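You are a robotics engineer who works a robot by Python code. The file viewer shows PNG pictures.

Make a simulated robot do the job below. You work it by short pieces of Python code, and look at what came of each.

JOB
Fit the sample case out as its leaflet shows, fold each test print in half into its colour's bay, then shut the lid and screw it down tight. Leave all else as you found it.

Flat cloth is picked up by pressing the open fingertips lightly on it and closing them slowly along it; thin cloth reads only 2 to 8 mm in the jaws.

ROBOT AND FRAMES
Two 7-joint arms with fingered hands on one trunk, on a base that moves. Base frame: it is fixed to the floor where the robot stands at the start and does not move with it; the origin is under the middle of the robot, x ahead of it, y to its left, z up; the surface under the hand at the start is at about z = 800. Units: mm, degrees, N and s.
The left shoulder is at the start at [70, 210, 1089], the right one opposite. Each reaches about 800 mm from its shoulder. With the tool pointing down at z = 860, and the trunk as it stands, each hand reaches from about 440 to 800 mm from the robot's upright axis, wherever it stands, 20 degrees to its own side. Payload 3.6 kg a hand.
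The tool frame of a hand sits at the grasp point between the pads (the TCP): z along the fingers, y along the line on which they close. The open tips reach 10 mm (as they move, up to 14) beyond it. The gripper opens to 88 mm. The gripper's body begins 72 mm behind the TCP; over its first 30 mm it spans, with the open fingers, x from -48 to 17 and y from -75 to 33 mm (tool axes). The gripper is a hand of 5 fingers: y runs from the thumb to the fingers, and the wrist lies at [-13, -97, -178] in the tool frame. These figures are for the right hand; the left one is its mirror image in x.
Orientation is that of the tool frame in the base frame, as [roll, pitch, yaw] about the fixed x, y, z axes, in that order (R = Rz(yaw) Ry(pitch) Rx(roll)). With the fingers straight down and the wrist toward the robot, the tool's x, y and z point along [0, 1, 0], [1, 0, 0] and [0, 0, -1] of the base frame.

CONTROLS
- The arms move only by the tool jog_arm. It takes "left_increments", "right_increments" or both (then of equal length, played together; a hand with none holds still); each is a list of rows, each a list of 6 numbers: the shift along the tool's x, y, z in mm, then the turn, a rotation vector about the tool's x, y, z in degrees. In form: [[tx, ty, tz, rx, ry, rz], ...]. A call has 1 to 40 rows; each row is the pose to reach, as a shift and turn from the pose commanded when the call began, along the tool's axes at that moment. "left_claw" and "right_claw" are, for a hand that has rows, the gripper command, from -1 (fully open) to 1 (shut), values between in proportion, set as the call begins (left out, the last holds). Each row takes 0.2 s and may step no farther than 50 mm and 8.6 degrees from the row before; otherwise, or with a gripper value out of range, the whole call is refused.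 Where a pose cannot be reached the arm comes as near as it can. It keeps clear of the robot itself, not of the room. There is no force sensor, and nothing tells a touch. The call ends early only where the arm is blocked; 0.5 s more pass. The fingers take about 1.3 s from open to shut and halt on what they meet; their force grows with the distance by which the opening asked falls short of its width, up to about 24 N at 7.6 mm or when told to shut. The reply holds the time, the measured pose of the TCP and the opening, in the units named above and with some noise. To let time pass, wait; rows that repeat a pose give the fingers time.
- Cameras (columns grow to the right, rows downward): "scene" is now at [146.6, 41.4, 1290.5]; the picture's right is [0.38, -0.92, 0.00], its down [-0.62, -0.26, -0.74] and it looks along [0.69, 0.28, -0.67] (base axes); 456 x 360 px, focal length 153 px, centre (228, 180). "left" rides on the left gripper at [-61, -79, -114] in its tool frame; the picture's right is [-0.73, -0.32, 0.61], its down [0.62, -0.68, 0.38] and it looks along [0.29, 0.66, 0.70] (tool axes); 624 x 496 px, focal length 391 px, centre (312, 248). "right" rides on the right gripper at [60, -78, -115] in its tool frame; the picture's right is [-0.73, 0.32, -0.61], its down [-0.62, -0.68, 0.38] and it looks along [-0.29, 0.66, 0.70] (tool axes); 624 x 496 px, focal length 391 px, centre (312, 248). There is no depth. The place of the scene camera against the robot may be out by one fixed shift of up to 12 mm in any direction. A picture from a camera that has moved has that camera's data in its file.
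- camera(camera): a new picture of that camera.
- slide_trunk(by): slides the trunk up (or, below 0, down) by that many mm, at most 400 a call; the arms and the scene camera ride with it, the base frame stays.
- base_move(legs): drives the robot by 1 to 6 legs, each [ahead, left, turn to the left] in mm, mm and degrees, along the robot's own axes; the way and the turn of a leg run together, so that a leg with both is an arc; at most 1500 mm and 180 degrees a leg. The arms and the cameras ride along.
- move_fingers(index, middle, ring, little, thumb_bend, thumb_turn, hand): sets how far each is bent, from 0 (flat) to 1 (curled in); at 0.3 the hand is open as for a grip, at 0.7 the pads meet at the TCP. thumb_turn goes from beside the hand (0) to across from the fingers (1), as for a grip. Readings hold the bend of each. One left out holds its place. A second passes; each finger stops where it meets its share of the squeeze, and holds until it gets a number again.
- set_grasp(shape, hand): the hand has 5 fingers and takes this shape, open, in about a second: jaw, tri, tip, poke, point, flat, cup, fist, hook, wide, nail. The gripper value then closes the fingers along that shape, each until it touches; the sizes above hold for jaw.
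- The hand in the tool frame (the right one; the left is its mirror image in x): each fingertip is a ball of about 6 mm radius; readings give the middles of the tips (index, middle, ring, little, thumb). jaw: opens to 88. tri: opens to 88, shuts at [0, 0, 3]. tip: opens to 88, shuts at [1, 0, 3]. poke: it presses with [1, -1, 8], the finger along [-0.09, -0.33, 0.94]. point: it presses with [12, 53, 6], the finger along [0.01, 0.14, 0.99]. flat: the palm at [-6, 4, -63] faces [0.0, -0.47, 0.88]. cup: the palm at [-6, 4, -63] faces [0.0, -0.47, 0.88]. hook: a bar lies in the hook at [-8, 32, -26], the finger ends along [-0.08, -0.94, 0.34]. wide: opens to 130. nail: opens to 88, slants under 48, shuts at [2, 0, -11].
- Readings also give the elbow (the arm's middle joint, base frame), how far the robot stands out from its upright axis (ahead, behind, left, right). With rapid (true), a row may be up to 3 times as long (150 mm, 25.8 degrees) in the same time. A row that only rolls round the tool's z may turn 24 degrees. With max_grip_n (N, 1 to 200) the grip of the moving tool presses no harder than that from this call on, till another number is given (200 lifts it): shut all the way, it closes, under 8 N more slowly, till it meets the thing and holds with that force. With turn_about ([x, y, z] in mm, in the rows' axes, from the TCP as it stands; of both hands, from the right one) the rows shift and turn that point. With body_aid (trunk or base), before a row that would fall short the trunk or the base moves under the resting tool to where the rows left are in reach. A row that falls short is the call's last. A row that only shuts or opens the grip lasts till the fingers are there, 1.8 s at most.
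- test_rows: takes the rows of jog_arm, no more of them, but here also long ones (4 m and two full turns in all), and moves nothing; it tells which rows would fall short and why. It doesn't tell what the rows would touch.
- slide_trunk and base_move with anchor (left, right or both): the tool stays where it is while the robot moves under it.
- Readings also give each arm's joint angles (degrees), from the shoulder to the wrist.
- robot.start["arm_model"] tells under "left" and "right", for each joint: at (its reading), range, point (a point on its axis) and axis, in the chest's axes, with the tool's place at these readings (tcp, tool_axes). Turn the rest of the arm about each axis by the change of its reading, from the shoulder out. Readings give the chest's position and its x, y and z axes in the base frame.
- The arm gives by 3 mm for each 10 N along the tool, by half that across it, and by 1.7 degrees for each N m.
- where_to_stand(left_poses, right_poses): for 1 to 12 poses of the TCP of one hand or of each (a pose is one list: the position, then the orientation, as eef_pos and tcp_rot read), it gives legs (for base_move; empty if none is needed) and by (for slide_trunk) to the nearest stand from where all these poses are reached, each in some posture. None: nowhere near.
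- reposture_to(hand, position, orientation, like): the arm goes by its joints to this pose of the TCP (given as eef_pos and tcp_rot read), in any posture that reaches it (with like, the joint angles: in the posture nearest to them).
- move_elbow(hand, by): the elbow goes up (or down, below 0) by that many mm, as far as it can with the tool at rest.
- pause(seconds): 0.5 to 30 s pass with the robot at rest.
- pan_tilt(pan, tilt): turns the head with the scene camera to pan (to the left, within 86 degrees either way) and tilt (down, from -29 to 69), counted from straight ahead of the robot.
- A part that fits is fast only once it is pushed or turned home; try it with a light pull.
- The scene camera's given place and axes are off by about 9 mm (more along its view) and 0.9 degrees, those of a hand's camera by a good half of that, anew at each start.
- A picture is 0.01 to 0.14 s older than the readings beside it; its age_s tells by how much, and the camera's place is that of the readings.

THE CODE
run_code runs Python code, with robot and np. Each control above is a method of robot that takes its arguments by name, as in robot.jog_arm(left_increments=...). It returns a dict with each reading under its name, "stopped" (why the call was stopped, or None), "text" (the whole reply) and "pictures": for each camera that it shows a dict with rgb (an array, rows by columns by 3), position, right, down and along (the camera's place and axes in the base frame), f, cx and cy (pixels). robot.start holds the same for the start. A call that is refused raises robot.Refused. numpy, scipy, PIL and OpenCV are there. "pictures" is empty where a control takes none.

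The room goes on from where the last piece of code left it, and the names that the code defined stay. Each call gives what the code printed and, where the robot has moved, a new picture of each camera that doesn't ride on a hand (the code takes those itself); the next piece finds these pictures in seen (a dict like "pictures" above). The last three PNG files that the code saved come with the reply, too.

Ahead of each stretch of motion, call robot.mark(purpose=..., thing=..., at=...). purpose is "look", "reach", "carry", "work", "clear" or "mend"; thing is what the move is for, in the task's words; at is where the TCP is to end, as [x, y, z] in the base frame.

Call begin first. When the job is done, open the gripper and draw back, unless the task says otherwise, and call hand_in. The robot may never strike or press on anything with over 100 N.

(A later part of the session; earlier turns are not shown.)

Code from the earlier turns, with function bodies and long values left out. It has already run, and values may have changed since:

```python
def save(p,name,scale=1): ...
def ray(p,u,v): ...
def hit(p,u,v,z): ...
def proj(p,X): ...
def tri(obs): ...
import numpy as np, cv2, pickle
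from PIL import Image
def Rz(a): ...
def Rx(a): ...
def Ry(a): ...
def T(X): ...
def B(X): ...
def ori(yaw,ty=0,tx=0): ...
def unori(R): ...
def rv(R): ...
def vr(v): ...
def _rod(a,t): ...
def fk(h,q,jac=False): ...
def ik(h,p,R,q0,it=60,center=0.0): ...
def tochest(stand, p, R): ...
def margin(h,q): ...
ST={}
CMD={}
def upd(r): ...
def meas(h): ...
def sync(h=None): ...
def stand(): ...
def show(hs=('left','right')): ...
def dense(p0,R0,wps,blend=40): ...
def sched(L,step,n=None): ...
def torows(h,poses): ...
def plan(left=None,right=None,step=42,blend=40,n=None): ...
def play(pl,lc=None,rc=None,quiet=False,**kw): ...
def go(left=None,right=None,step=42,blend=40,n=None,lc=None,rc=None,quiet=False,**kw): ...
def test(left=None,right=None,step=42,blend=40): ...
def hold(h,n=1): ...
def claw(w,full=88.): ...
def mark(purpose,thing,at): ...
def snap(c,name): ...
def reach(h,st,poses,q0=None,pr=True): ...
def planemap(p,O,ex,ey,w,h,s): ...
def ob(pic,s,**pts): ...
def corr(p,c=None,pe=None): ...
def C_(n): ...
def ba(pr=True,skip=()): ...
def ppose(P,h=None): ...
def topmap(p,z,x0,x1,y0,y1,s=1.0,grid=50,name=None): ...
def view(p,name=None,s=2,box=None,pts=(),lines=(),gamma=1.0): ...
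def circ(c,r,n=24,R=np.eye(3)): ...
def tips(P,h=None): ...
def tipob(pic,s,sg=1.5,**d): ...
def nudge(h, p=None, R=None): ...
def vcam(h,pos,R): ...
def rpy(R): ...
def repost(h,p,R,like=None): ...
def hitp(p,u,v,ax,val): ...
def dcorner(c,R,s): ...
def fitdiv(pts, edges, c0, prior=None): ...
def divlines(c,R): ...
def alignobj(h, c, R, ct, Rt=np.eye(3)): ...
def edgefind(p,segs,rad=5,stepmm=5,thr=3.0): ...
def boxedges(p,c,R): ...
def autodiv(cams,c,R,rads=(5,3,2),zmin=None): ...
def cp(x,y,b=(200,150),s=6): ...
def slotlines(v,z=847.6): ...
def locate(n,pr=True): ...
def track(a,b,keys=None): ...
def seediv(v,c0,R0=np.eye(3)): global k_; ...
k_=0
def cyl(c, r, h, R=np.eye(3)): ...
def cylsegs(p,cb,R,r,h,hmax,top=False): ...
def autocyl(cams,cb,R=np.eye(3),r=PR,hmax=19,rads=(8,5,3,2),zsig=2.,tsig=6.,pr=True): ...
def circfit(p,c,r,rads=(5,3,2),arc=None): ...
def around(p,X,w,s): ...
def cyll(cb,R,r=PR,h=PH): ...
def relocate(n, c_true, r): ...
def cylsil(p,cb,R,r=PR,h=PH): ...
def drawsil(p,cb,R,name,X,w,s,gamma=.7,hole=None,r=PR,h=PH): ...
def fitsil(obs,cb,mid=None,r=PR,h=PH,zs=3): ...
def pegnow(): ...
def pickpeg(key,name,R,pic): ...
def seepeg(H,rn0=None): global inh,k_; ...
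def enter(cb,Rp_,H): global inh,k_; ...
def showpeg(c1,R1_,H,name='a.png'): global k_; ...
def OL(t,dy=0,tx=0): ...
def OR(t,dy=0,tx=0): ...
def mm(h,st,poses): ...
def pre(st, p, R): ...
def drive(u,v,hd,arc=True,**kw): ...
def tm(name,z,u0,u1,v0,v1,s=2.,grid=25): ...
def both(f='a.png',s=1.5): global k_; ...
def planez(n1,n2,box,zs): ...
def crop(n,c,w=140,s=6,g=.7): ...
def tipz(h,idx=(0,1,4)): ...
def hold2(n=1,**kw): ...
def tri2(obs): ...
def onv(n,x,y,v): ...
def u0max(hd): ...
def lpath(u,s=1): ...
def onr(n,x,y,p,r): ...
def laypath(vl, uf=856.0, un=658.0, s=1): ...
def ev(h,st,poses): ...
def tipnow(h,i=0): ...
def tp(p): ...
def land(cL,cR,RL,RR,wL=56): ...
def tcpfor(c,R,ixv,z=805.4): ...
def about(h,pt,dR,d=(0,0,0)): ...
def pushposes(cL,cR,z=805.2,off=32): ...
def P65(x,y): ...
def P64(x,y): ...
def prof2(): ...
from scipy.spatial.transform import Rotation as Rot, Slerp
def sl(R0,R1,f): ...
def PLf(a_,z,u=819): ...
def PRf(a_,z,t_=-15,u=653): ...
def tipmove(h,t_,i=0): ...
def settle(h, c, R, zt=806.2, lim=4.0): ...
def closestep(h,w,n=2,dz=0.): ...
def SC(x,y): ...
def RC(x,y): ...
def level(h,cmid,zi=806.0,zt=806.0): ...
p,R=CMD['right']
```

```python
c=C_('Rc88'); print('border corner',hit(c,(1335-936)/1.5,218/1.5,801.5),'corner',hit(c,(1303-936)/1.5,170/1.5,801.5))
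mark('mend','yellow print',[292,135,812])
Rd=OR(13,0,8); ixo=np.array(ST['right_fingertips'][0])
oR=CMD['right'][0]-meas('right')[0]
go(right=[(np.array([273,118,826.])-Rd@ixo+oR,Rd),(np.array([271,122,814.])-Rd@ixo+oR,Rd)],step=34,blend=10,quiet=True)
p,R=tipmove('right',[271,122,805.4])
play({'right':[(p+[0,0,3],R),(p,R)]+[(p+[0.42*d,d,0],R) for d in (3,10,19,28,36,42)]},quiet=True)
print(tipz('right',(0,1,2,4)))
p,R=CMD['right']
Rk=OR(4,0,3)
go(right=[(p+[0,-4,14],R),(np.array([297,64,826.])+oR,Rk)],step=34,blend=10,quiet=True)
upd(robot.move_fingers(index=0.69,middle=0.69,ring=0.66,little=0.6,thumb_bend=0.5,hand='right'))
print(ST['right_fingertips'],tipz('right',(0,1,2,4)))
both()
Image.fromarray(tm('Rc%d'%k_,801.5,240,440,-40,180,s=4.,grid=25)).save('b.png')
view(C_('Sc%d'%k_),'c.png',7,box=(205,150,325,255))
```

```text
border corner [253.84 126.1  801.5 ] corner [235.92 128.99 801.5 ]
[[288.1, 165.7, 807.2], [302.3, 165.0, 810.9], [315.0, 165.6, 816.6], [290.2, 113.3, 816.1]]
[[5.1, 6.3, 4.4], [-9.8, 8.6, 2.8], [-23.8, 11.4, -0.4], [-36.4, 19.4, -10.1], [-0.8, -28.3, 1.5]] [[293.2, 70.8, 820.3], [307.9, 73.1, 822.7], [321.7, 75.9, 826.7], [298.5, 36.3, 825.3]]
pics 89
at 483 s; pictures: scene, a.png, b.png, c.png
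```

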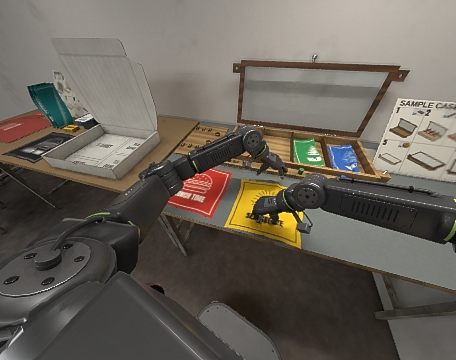

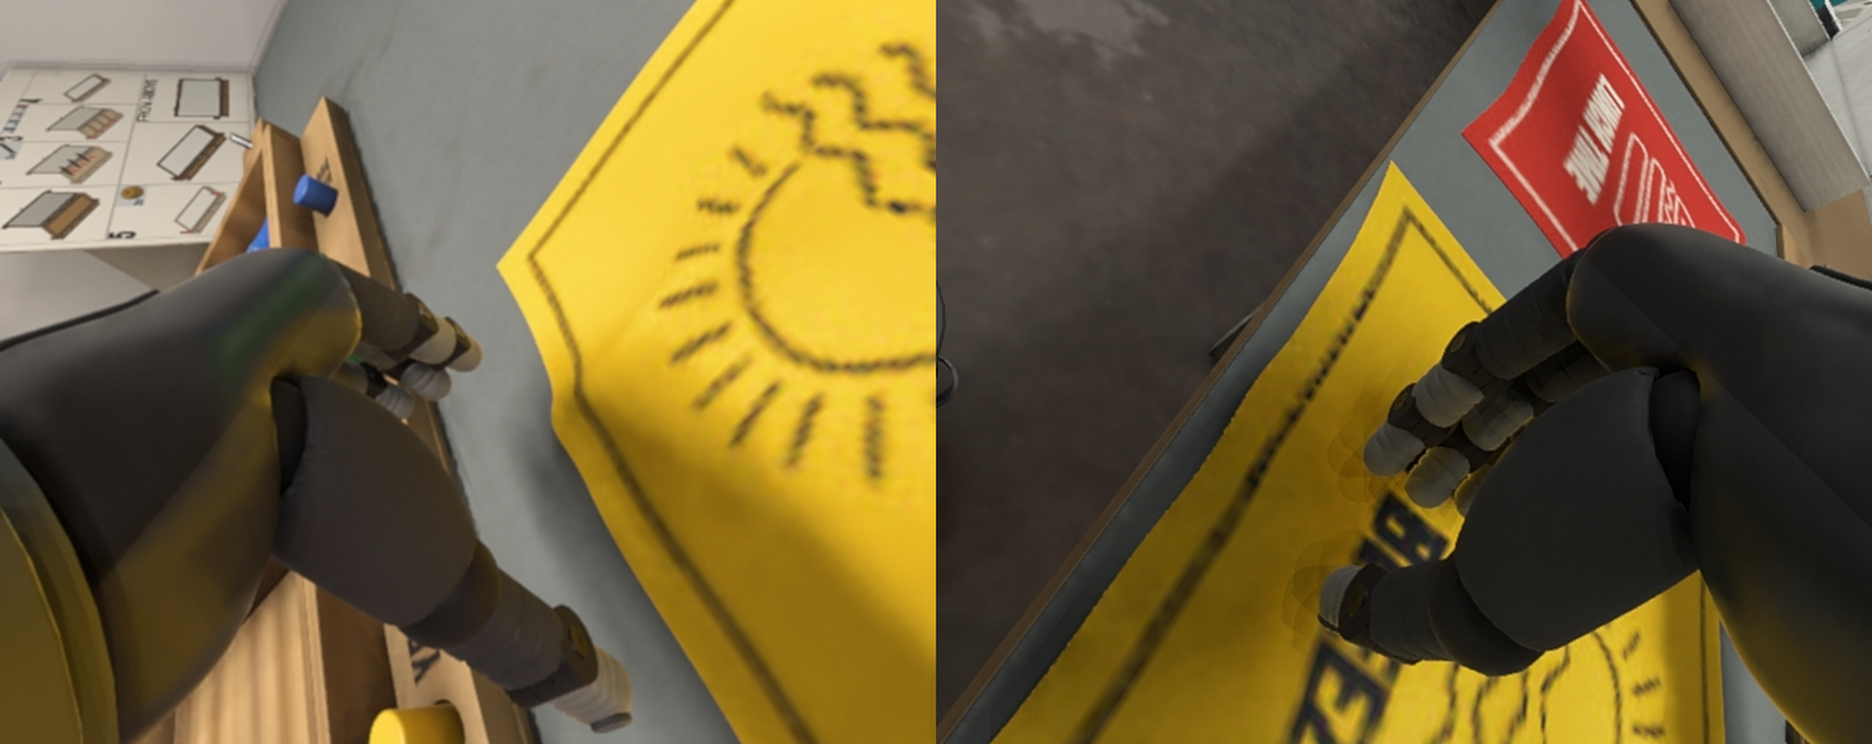

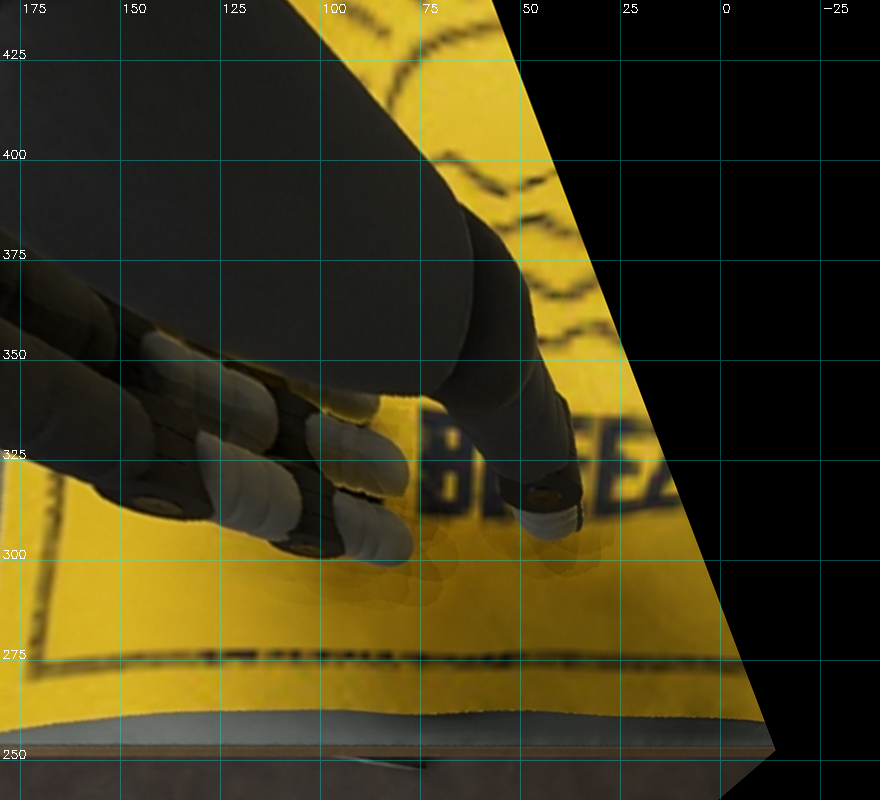

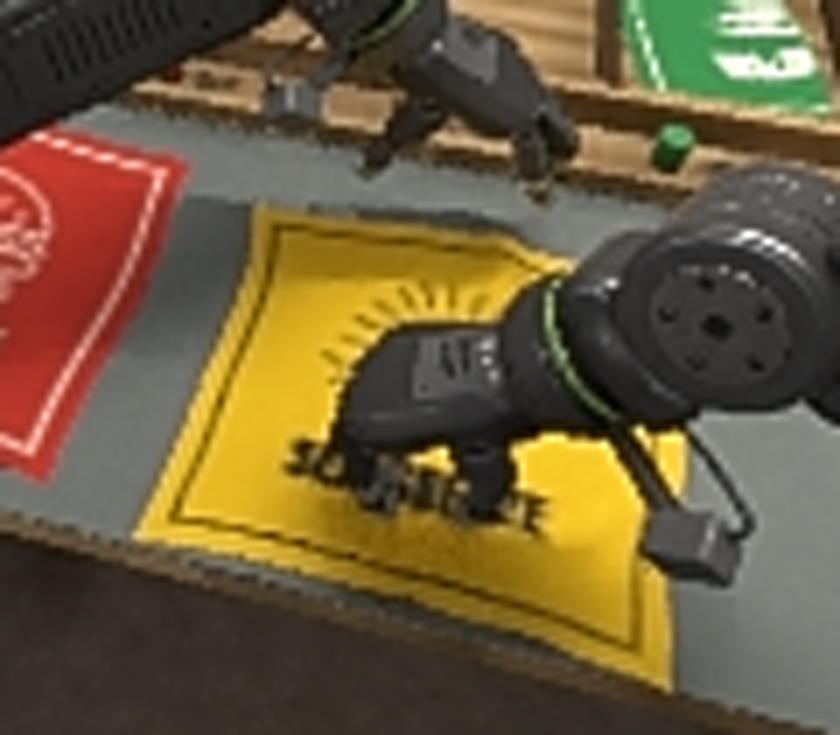

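```python
mark('reach','yellow print',[298,75,811])
ixo=np.array(ST['right_fingertips'][0])
p,R=tipmove('right',[294,82,806.0])
Rn=R@Rot.from_rotvec([np.radians(-3.),0,0]).as_matrix(); p=p+R@ixo-Rn@ixo
play({'right':[(p+[0,-3,9],Rn),(p+[0,0,3],Rn),(p,Rn)]},quiet=True)
print(tipz('right',(0,1,2,4))); show(('right',))
snap('right','Ra')
Image.fromarray(tm('Ra',801.5,240,400,-10,150,s=5.,grid=25)).save('b.png')
```

```text
[[293.4, 81.1, 806.8], [308.2, 83.2, 809.3], [322.0, 85.9, 813.4], [298.7, 46.4, 810.0]]
right [298.2  74.7 811.5] [89.3 -3.6 -0.1] w 21.2 dcmd [-0.5  2.1 -5.9] [ 0.1  0.4 -0.7] q [90, 16, -108, 98, 104, -37, -33] elb [ 165. -266. 1083.]
t 484.2 stand [-127.9   83.4  -14.1 1090.7] stopped None
at 484 s; pictures: scene, b.png
```

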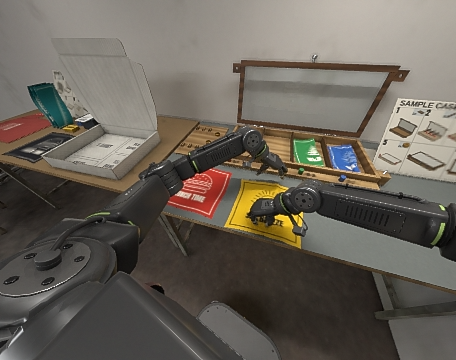

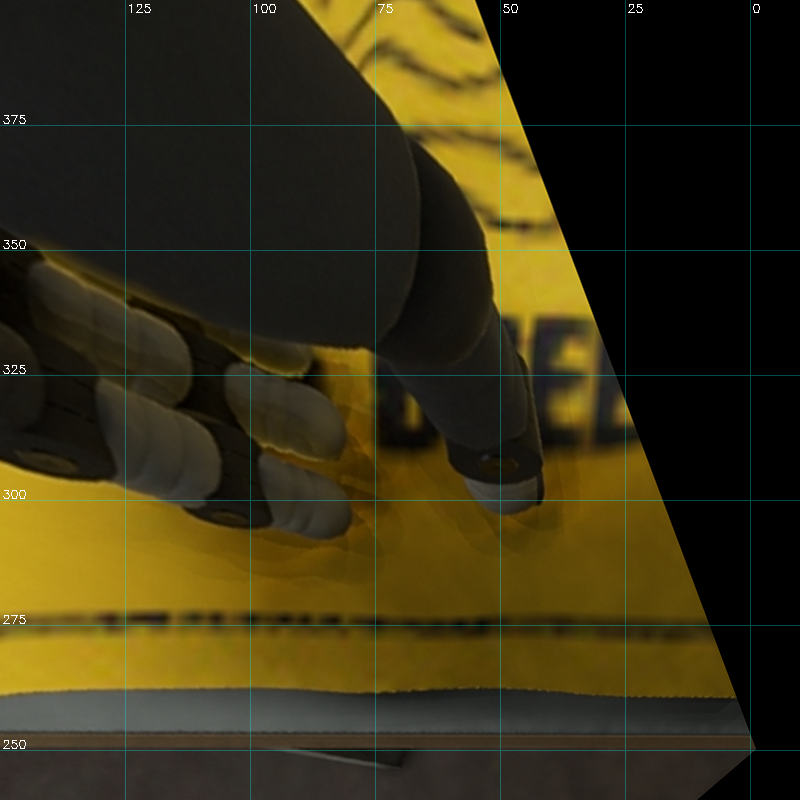

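```python
mark('work','yellow print',[298,57,811])
p,R=CMD['right']
def tilted(p,R,deg,pt):
    Rn=R@Rot.from_rotvec([np.radians(deg),0,0]).as_matrix(); return p+R@pt-Rn@pt,Rn
play({'right':[(p+[0,0,-1.6],R)]},quiet=True)
print(tipz('right',(0,1,4))); show(('right',))
p,R=CMD['right']
rows=[tilted(p+[0,-d,0],R,a_,ixo) for d,a_ in [(6,0),(12,1),(17,2),(18,2.5)]]
play({'right':rows},rc=1,max_grip_n=12,quiet=True)
print(tipz('right',(0,1,4)),ST['right_fingertips']); show(('right',))
snap('right','Rb')
view(C_('Rb'),'a.png',4,box=(150,160,440,440),gamma=.7)
Image.fromarray(tm('Rb',801.5,240,400,-10,150,s=5.,grid=25)).save('b.png')
```

```text
[[294.4, 81.1, 809.0], [309.2, 82.9, 809.3], [299.7, 46.1, 809.9]]
right [299.2  74.4 811.4] [89.3 -3.6 -0.2] w 20.7 dcmd [ 0.5  1.8 -4.4] [ 0.2  0.4 -0.7] q [90, 16, -108, 97, 105, -37, -33] elb [ 164. -267. 1082.]
t 484.6 stand [-128.6   83.5  -14.1 1090.8] stopped None
[[297.0, 63.2, 806.6], [311.1, 57.9, 807.8], [301.6, 52.6, 808.2]] [[4.6, 4.4, 3.6], [-9.6, -0.7, 3.4], [-22.8, -2.9, -0.3], [-35.7, 1.3, -10.2], [-0.2, -6.2, 2.7]]
right [301.3  58.9 810.6] [89.5 -3.6  2.2] w 0.0 dcmd [ 2.7  4.1 -5.5] [ 0.3  0.4 -0.5] q [91, 18, -109, 98, 104, -39, -33] elb [ 163. -275. 1086.]
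t 486.0 stand [-128.4   83.7  -14.1 1090.7] stopped None
at 486 s; pictures: scene, a.png, b.png
```

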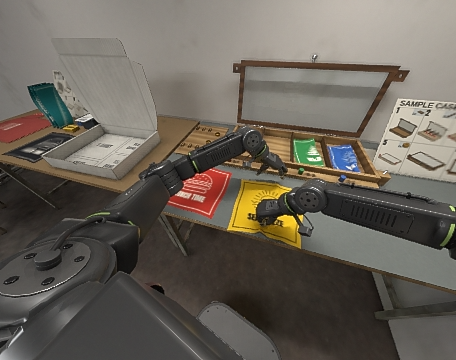

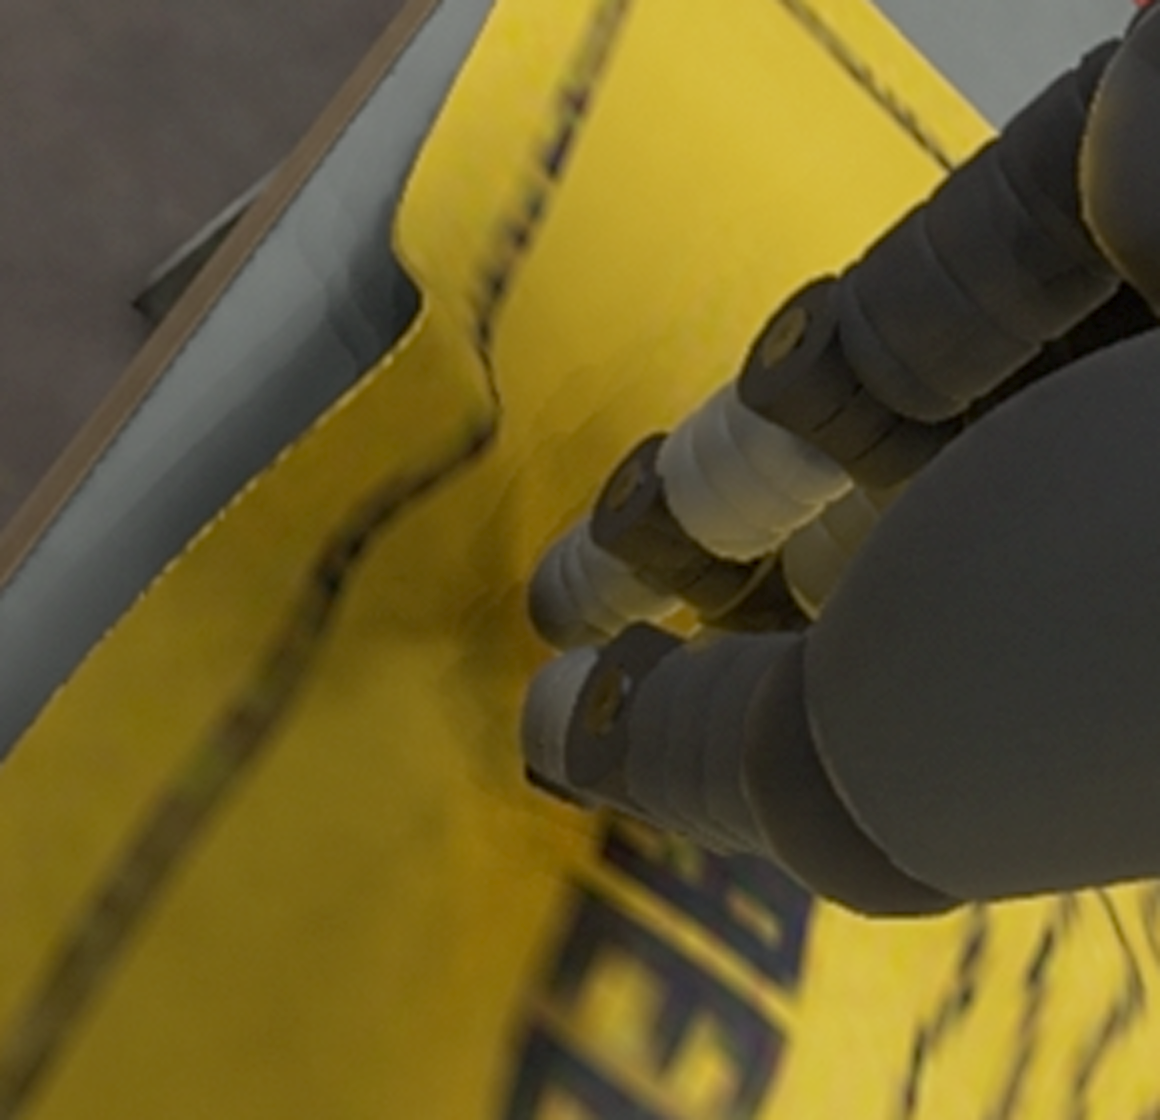

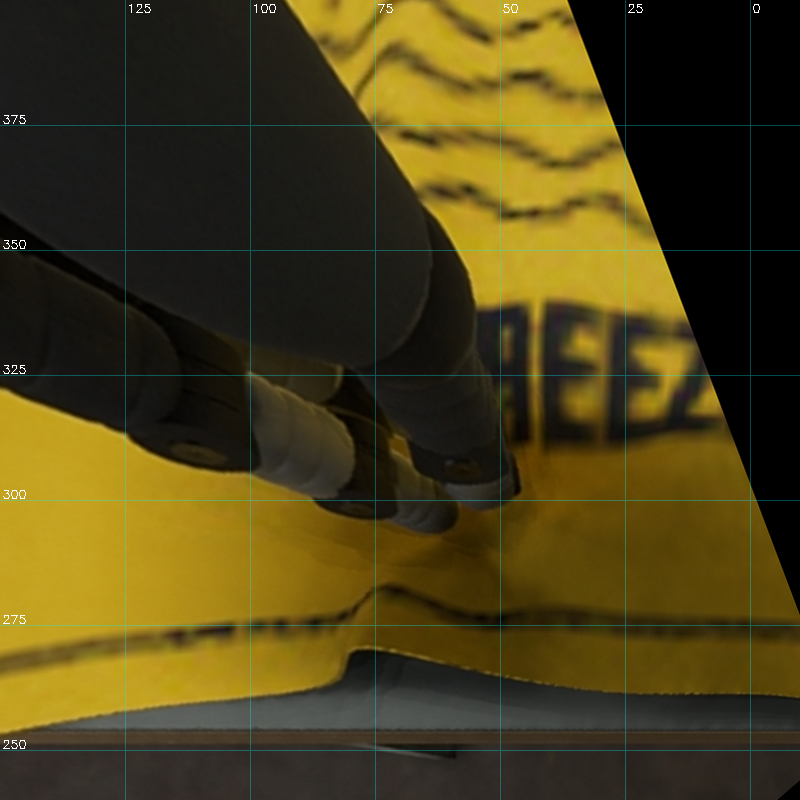

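```python
mark('mend','yellow print',[298,78,811])
p,R=CMD['right']
oR=np.array([-.5,-2,5.8])
go(right=[(p+[0,2,10],R),(np.array([299,76,824.])+oR,OR(4,0,-2.5))],step=14,blend=5,quiet=True)
upd(robot.move_fingers(index=0.68,middle=0.66,ring=0.62,little=0.6,thumb_bend=0.3,hand='right'))
print(ST['right_fingertips'],tipz('right',(0,1,2,4))); show(('right',))
snap('right','Ra')
Image.fromarray(tm('Ra',801.5,240,440,-40,180,s=4.,grid=25)).save('b.png')
view(C_('Ra'),'a.png',2)
```

```text
[[5.2, 10.0, 5.1], [-8.7, 9.9, 3.0], [-23.7, 15.1, -0.5], [-35.2, 16.5, -9.3], [-7.3, -47.4, 0.6]] [[295.8, 86.8, 819.7], [309.5, 86.5, 822.8], [324.2, 91.4, 827.5], [307.7, 29.1, 822.4]]
right [300.6  76.5 824.7] [89.6 -3.8 -2.7] w 44.1 dcmd [ 2.1  2.5 -5.1] [ 0.2  0.2 -0.4] q [90, 18, -106, 98, 106, -38, -35] elb [ 161. -277. 1082.]
t 488.8 stand [-128.1   83.4  -14.1 1090.7] stopped None
at 489 s; pictures: scene, b.png, a.png
```

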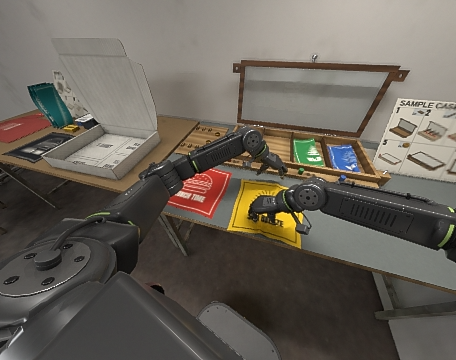

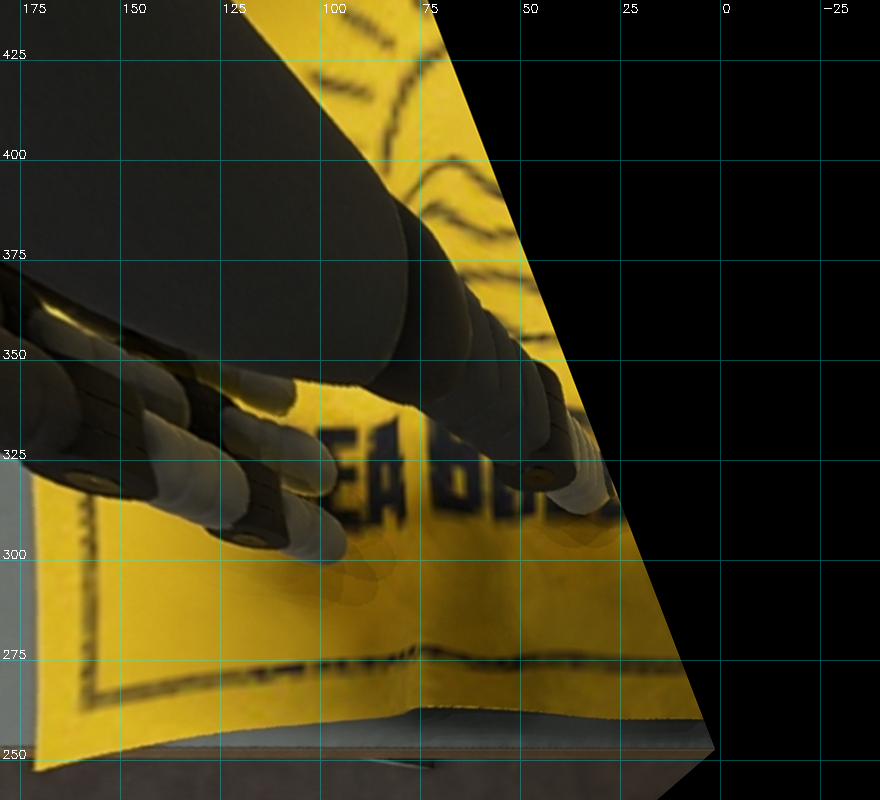

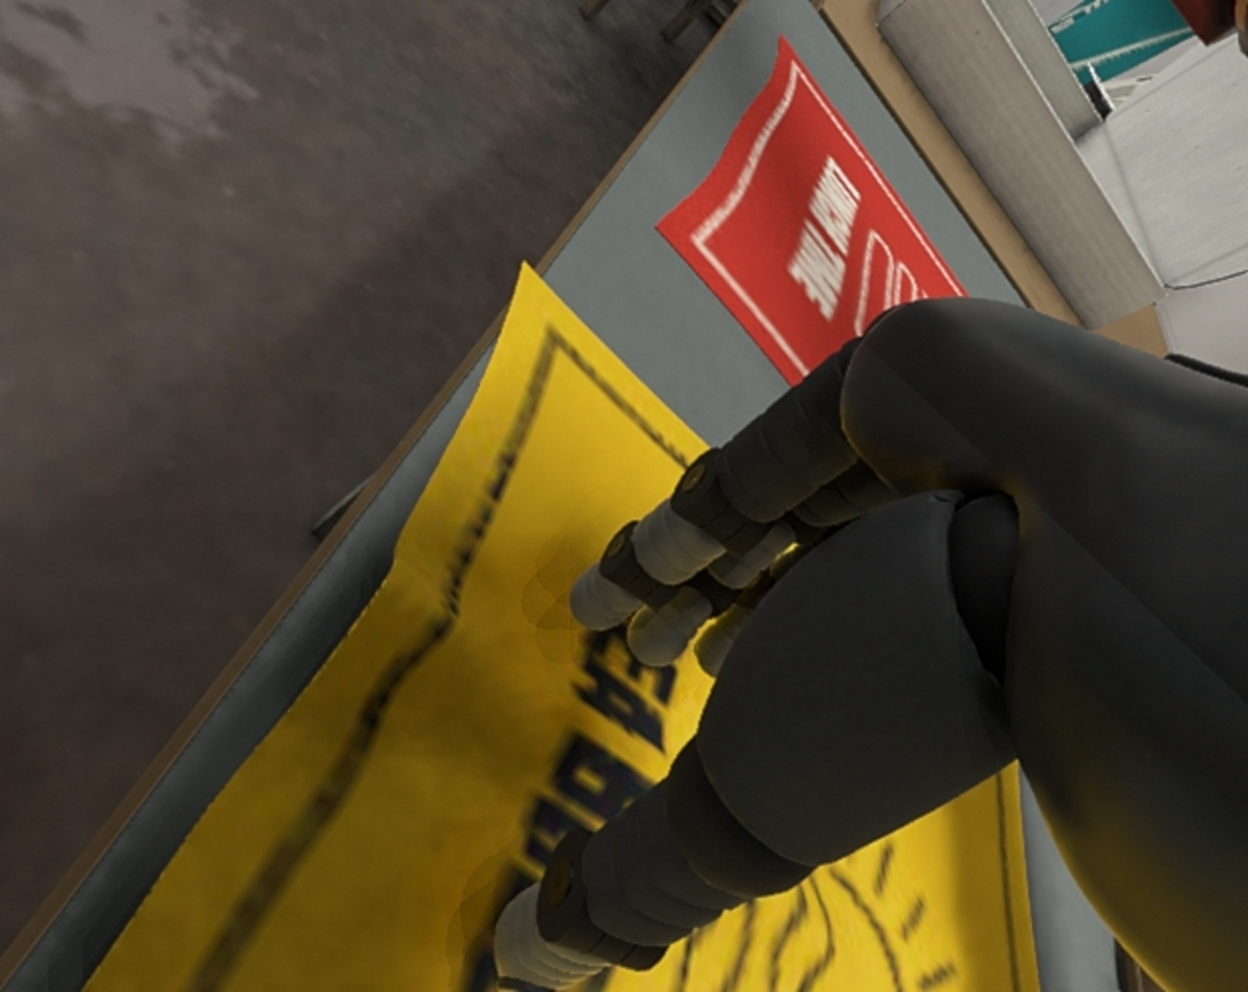

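```python
p,R=nudge('right',[299,73.5,810.2],OR(4,0,-3.1))
play({'right':[(p+[0,1,7],R),(p+[0,0,2],R),(p+[0,0,-1.8],R)]},quiet=True)
print(ST['right_fingertips'],tipz('right',(0,1,2,4))); show(('right',))
```

```text
[[5.1, 15.2, 5.6], [-8.7, 9.9, 3.0], [-23.7, 15.1, -0.5], [-36.0, 19.1, -9.7], [-6.2, -49.1, 1.2]] [[293.1, 90.3, 807.3], [306.7, 84.9, 810.5], [321.5, 89.8, 815.3], [304.2, 25.9, 808.9]]
right [297.9  74.8 812.4] [89.9 -3.8 -3.2] w 50.2 dcmd [ 0.9  3.8 -1.1] [ 0.3  0.4 -0.5] q [87, 18, -106, 98, 105, -37, -37] elb [ 158. -279. 1066.]
t 490.1 stand [-129.1   83.7  -14.1 1090.7] stopped None
at 490 s; pictures: scene
```

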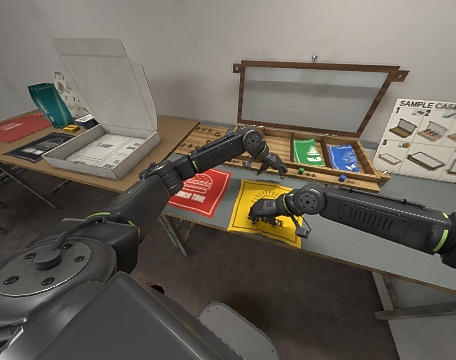

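```python
p,R=CMD['right']; ixo=np.array(ST['right_fingertips'][0])
p,R=tilted(p+[0,0,1.2],R,-1.8,ixo)
play({'right':[(p,R)]},quiet=True)
print(ST['right_fingertips'],tipz('right',(0,1,4))); show(('right',))
mark('work','yellow print',[298,40,812])
rows=[tilted(p+[0,-d,0],R,a_,ixo) for d,a_ in [(8,0),(15,.4),(22,1.0),(28,1.8),(33,2.3),(34,2.3)]]
play({'right':rows},rc=claw(16),max_grip_n=200,quiet=True)
print(tipz('right',(0,1,4)),ST['right_fingertips']); show(('right',))
snap('right','Rb')
view(C_('Rb'),'a.png',4,box=(150,160,440,440),gamma=.7)
Image.fromarray(tm('Rb',801.5,240,400,-10,150,s=5.,grid=25)).save('b.png')
```

```text
[[5.5, 16.2, 5.8], [-8.7, 9.9, 3.0], [-23.7, 15.1, -0.5], [-36.0, 19.1, -9.7], [-6.2, -49.1, 1.2]] [[292.8, 91.0, 807.2], [306.8, 84.4, 810.4], [304.2, 25.5, 806.9]]
right [297.9  74.3 811.9] [89.7 -4.  -5. ] w 51.1 dcmd [ 0.9  3.5 -2.3] [ 0.3  0.2 -0.7] q [86, 19, -105, 98, 106, -36, -38] elb [ 155. -282. 1064.]
t 490.9 stand [-129.    83.6  -14.1 1090.6] stopped None
[[292.6, 43.1, 808.7], [306.6, 44.2, 809.9], [298.1, 32.6, 810.4]] [[4.5, 3.3, 1.8], [-9.5, 4.4, 1.7], [-23.8, 2.9, 1.7], [-36.6, 3.7, -9.9], [-1.1, -7.1, 0.1]]
right [297.   39.7 810.7] [89.8 -3.9 -2.6] w 6.2 dcmd [ 0.1  2.7 -4.1] [ 0.2  0.3 -0.6] q [87, 24, -106, 100, 106, -38, -41] elb [ 147. -301. 1070.]
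t 492.7 stand [-128.8   83.7  -14.1 1091.2] stopped None
at 493 s; pictures: scene, a.png, b.png
```

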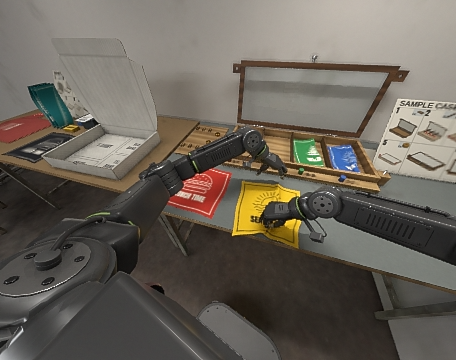

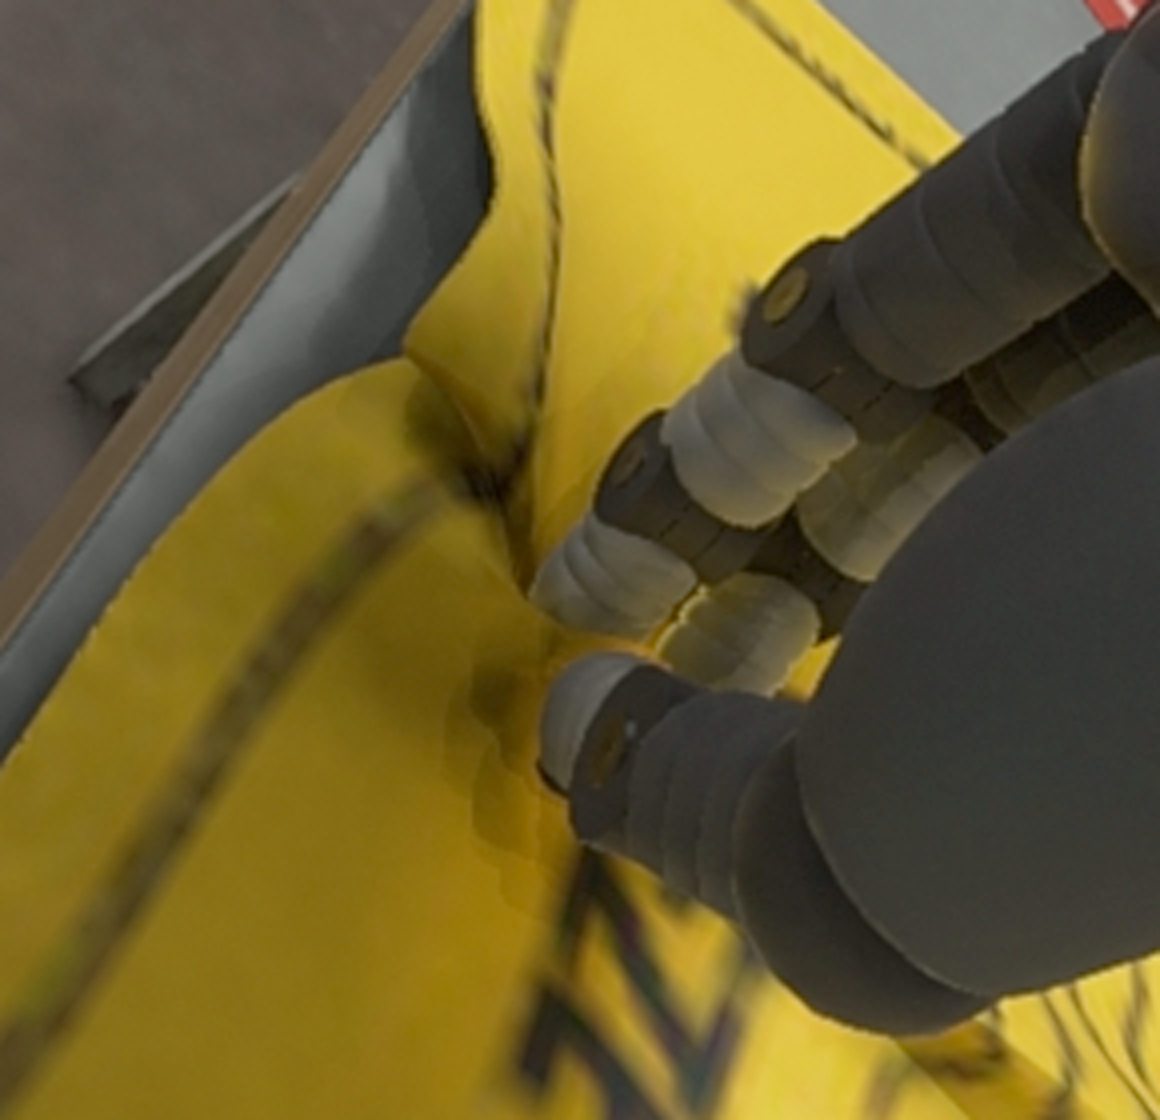

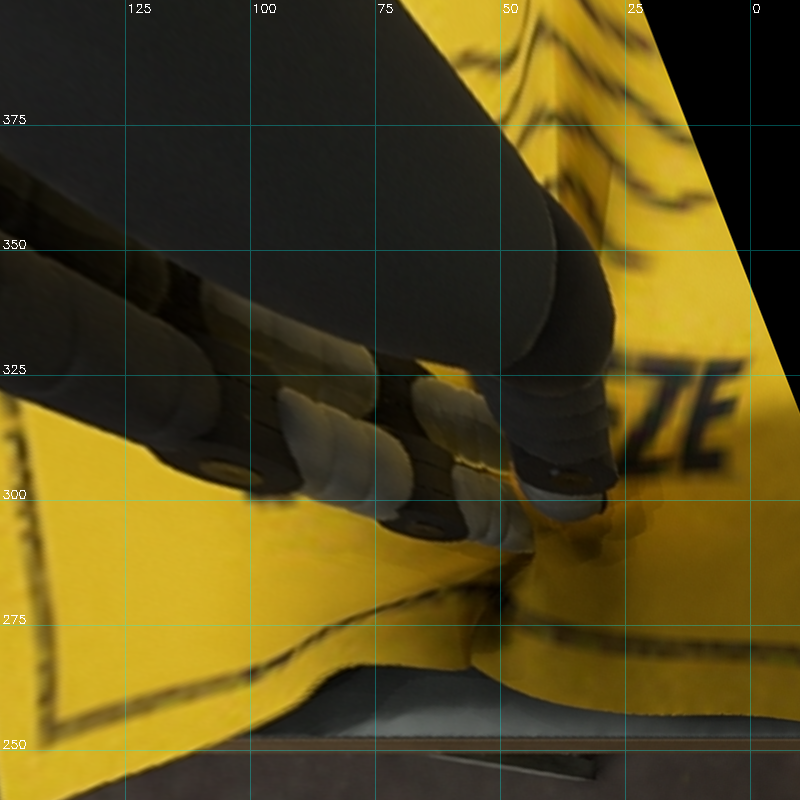

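```python
p,R=CMD['right']
play({'right':[(p+[0,0,d],R) for d in (0,1,3,7,13,20)]},rc=1,quiet=True)
print(tipz('right',(0,1,4)),ST['right_fingertips']); show(('right',))
both()
view(C_('Rc%d'%k_),'b.png',4,box=(120,160,440,460),gamma=.7)
view(C_('Sc%d'%k_),'c.png',7,box=(205,150,325,255))
```

```text
[[292.1, 41.3, 824.5], [305.7, 40.1, 824.7], [297.7, 33.9, 826.2]] [[4.8, 0.3, 3.2], [-8.8, -0.8, 3.9], [-23.9, -1.3, -0.4], [-36.0, 0.5, -9.9], [-1.0, -7.0, 1.6]]
right [296.6  40.8 828. ] [89.7 -3.9 -2.5] w 0.0 dcmd [-0.3  3.8 -6.8] [ 0.1  0.3 -0.7] q [89, 24, -105, 101, 107, -40, -39] elb [ 145. -304. 1080.]
t 495.2 stand [-129.5   83.2  -14.1 1091.9] stopped None
pics 90
at 495 s; pictures: scene, a.png, b.png, c.png
```

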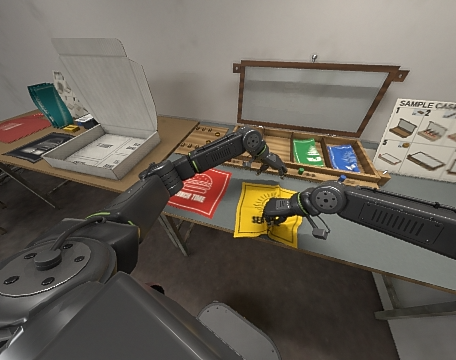

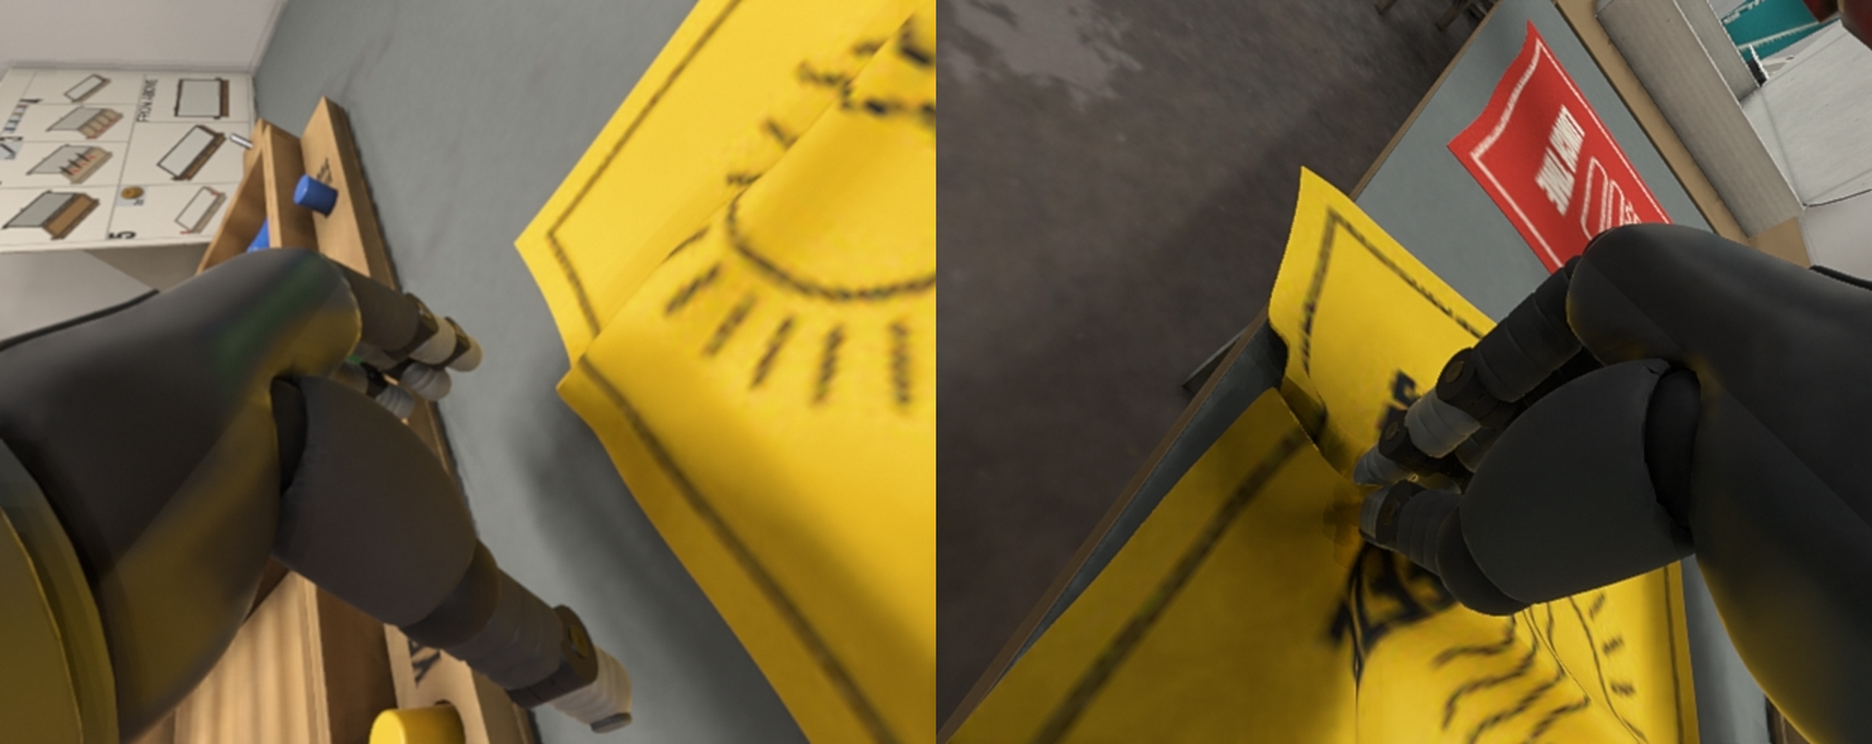

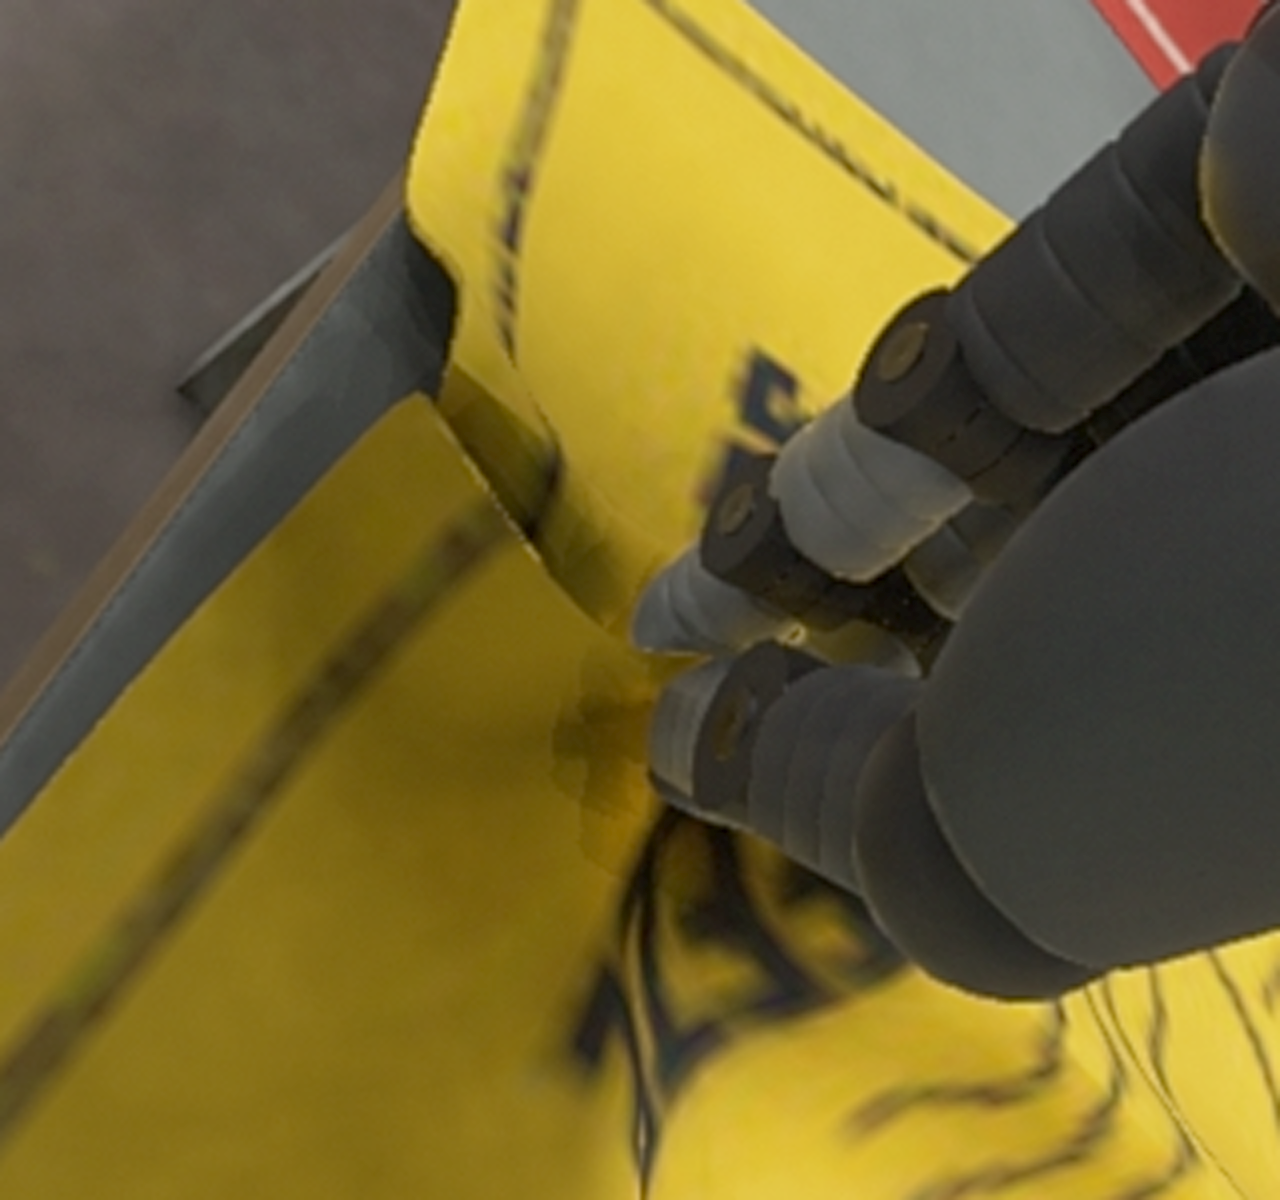

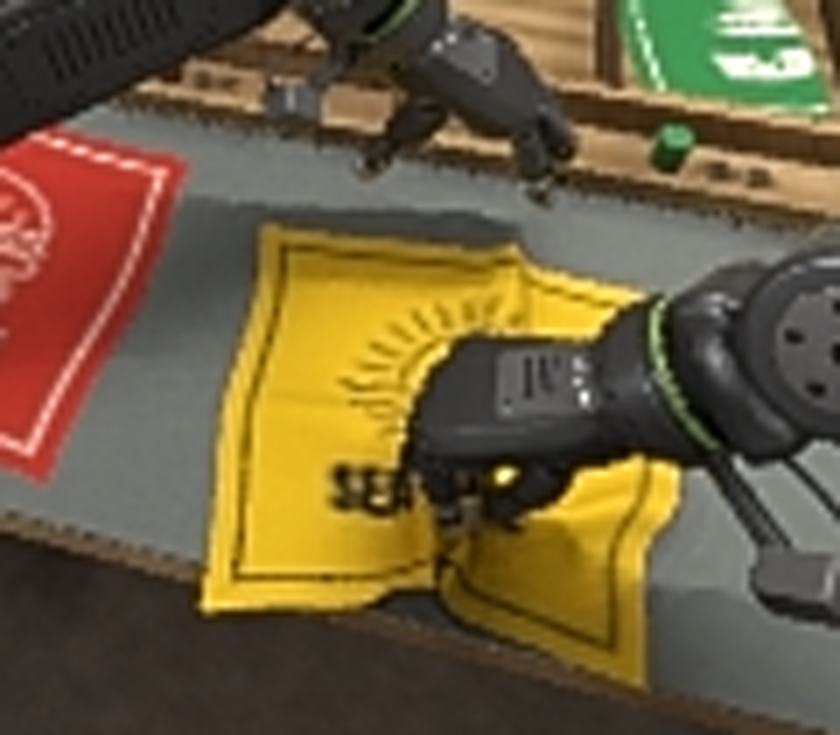

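```python
p,R=CMD['right']
play({'right':[(p+[0.25*d,0.1*d,d],R) for d in (8,18,29,38)]},quiet=True)
show(('right',))
both()
Image.fromarray(np.hstack([tm('Lc%d'%k_,801.5,230,540,-110,200,s=2.5,grid=25),tm('Rc%d'%k_,801.5,230,540,-110,200,s=2.5,grid=25)])).save('b.png')
view(C_('Sc%d'%k_),'c.png',7,box=(205,150,325,255))
```

```text
right [306.8  43.7 866.4] [89.7 -3.9 -2.5] w 0.0 dcmd [ 0.4  2.9 -6.4] [ 0.1  0.3 -0.7] q [92, 23, -102, 100, 111, -43, -39] elb [ 143. -299. 1099.]
t 496.5 stand [-128.6   83.3  -14.1 1091.3] stopped None
pics 91
at 496 s; pictures: scene, a.png, b.png, c.png
```

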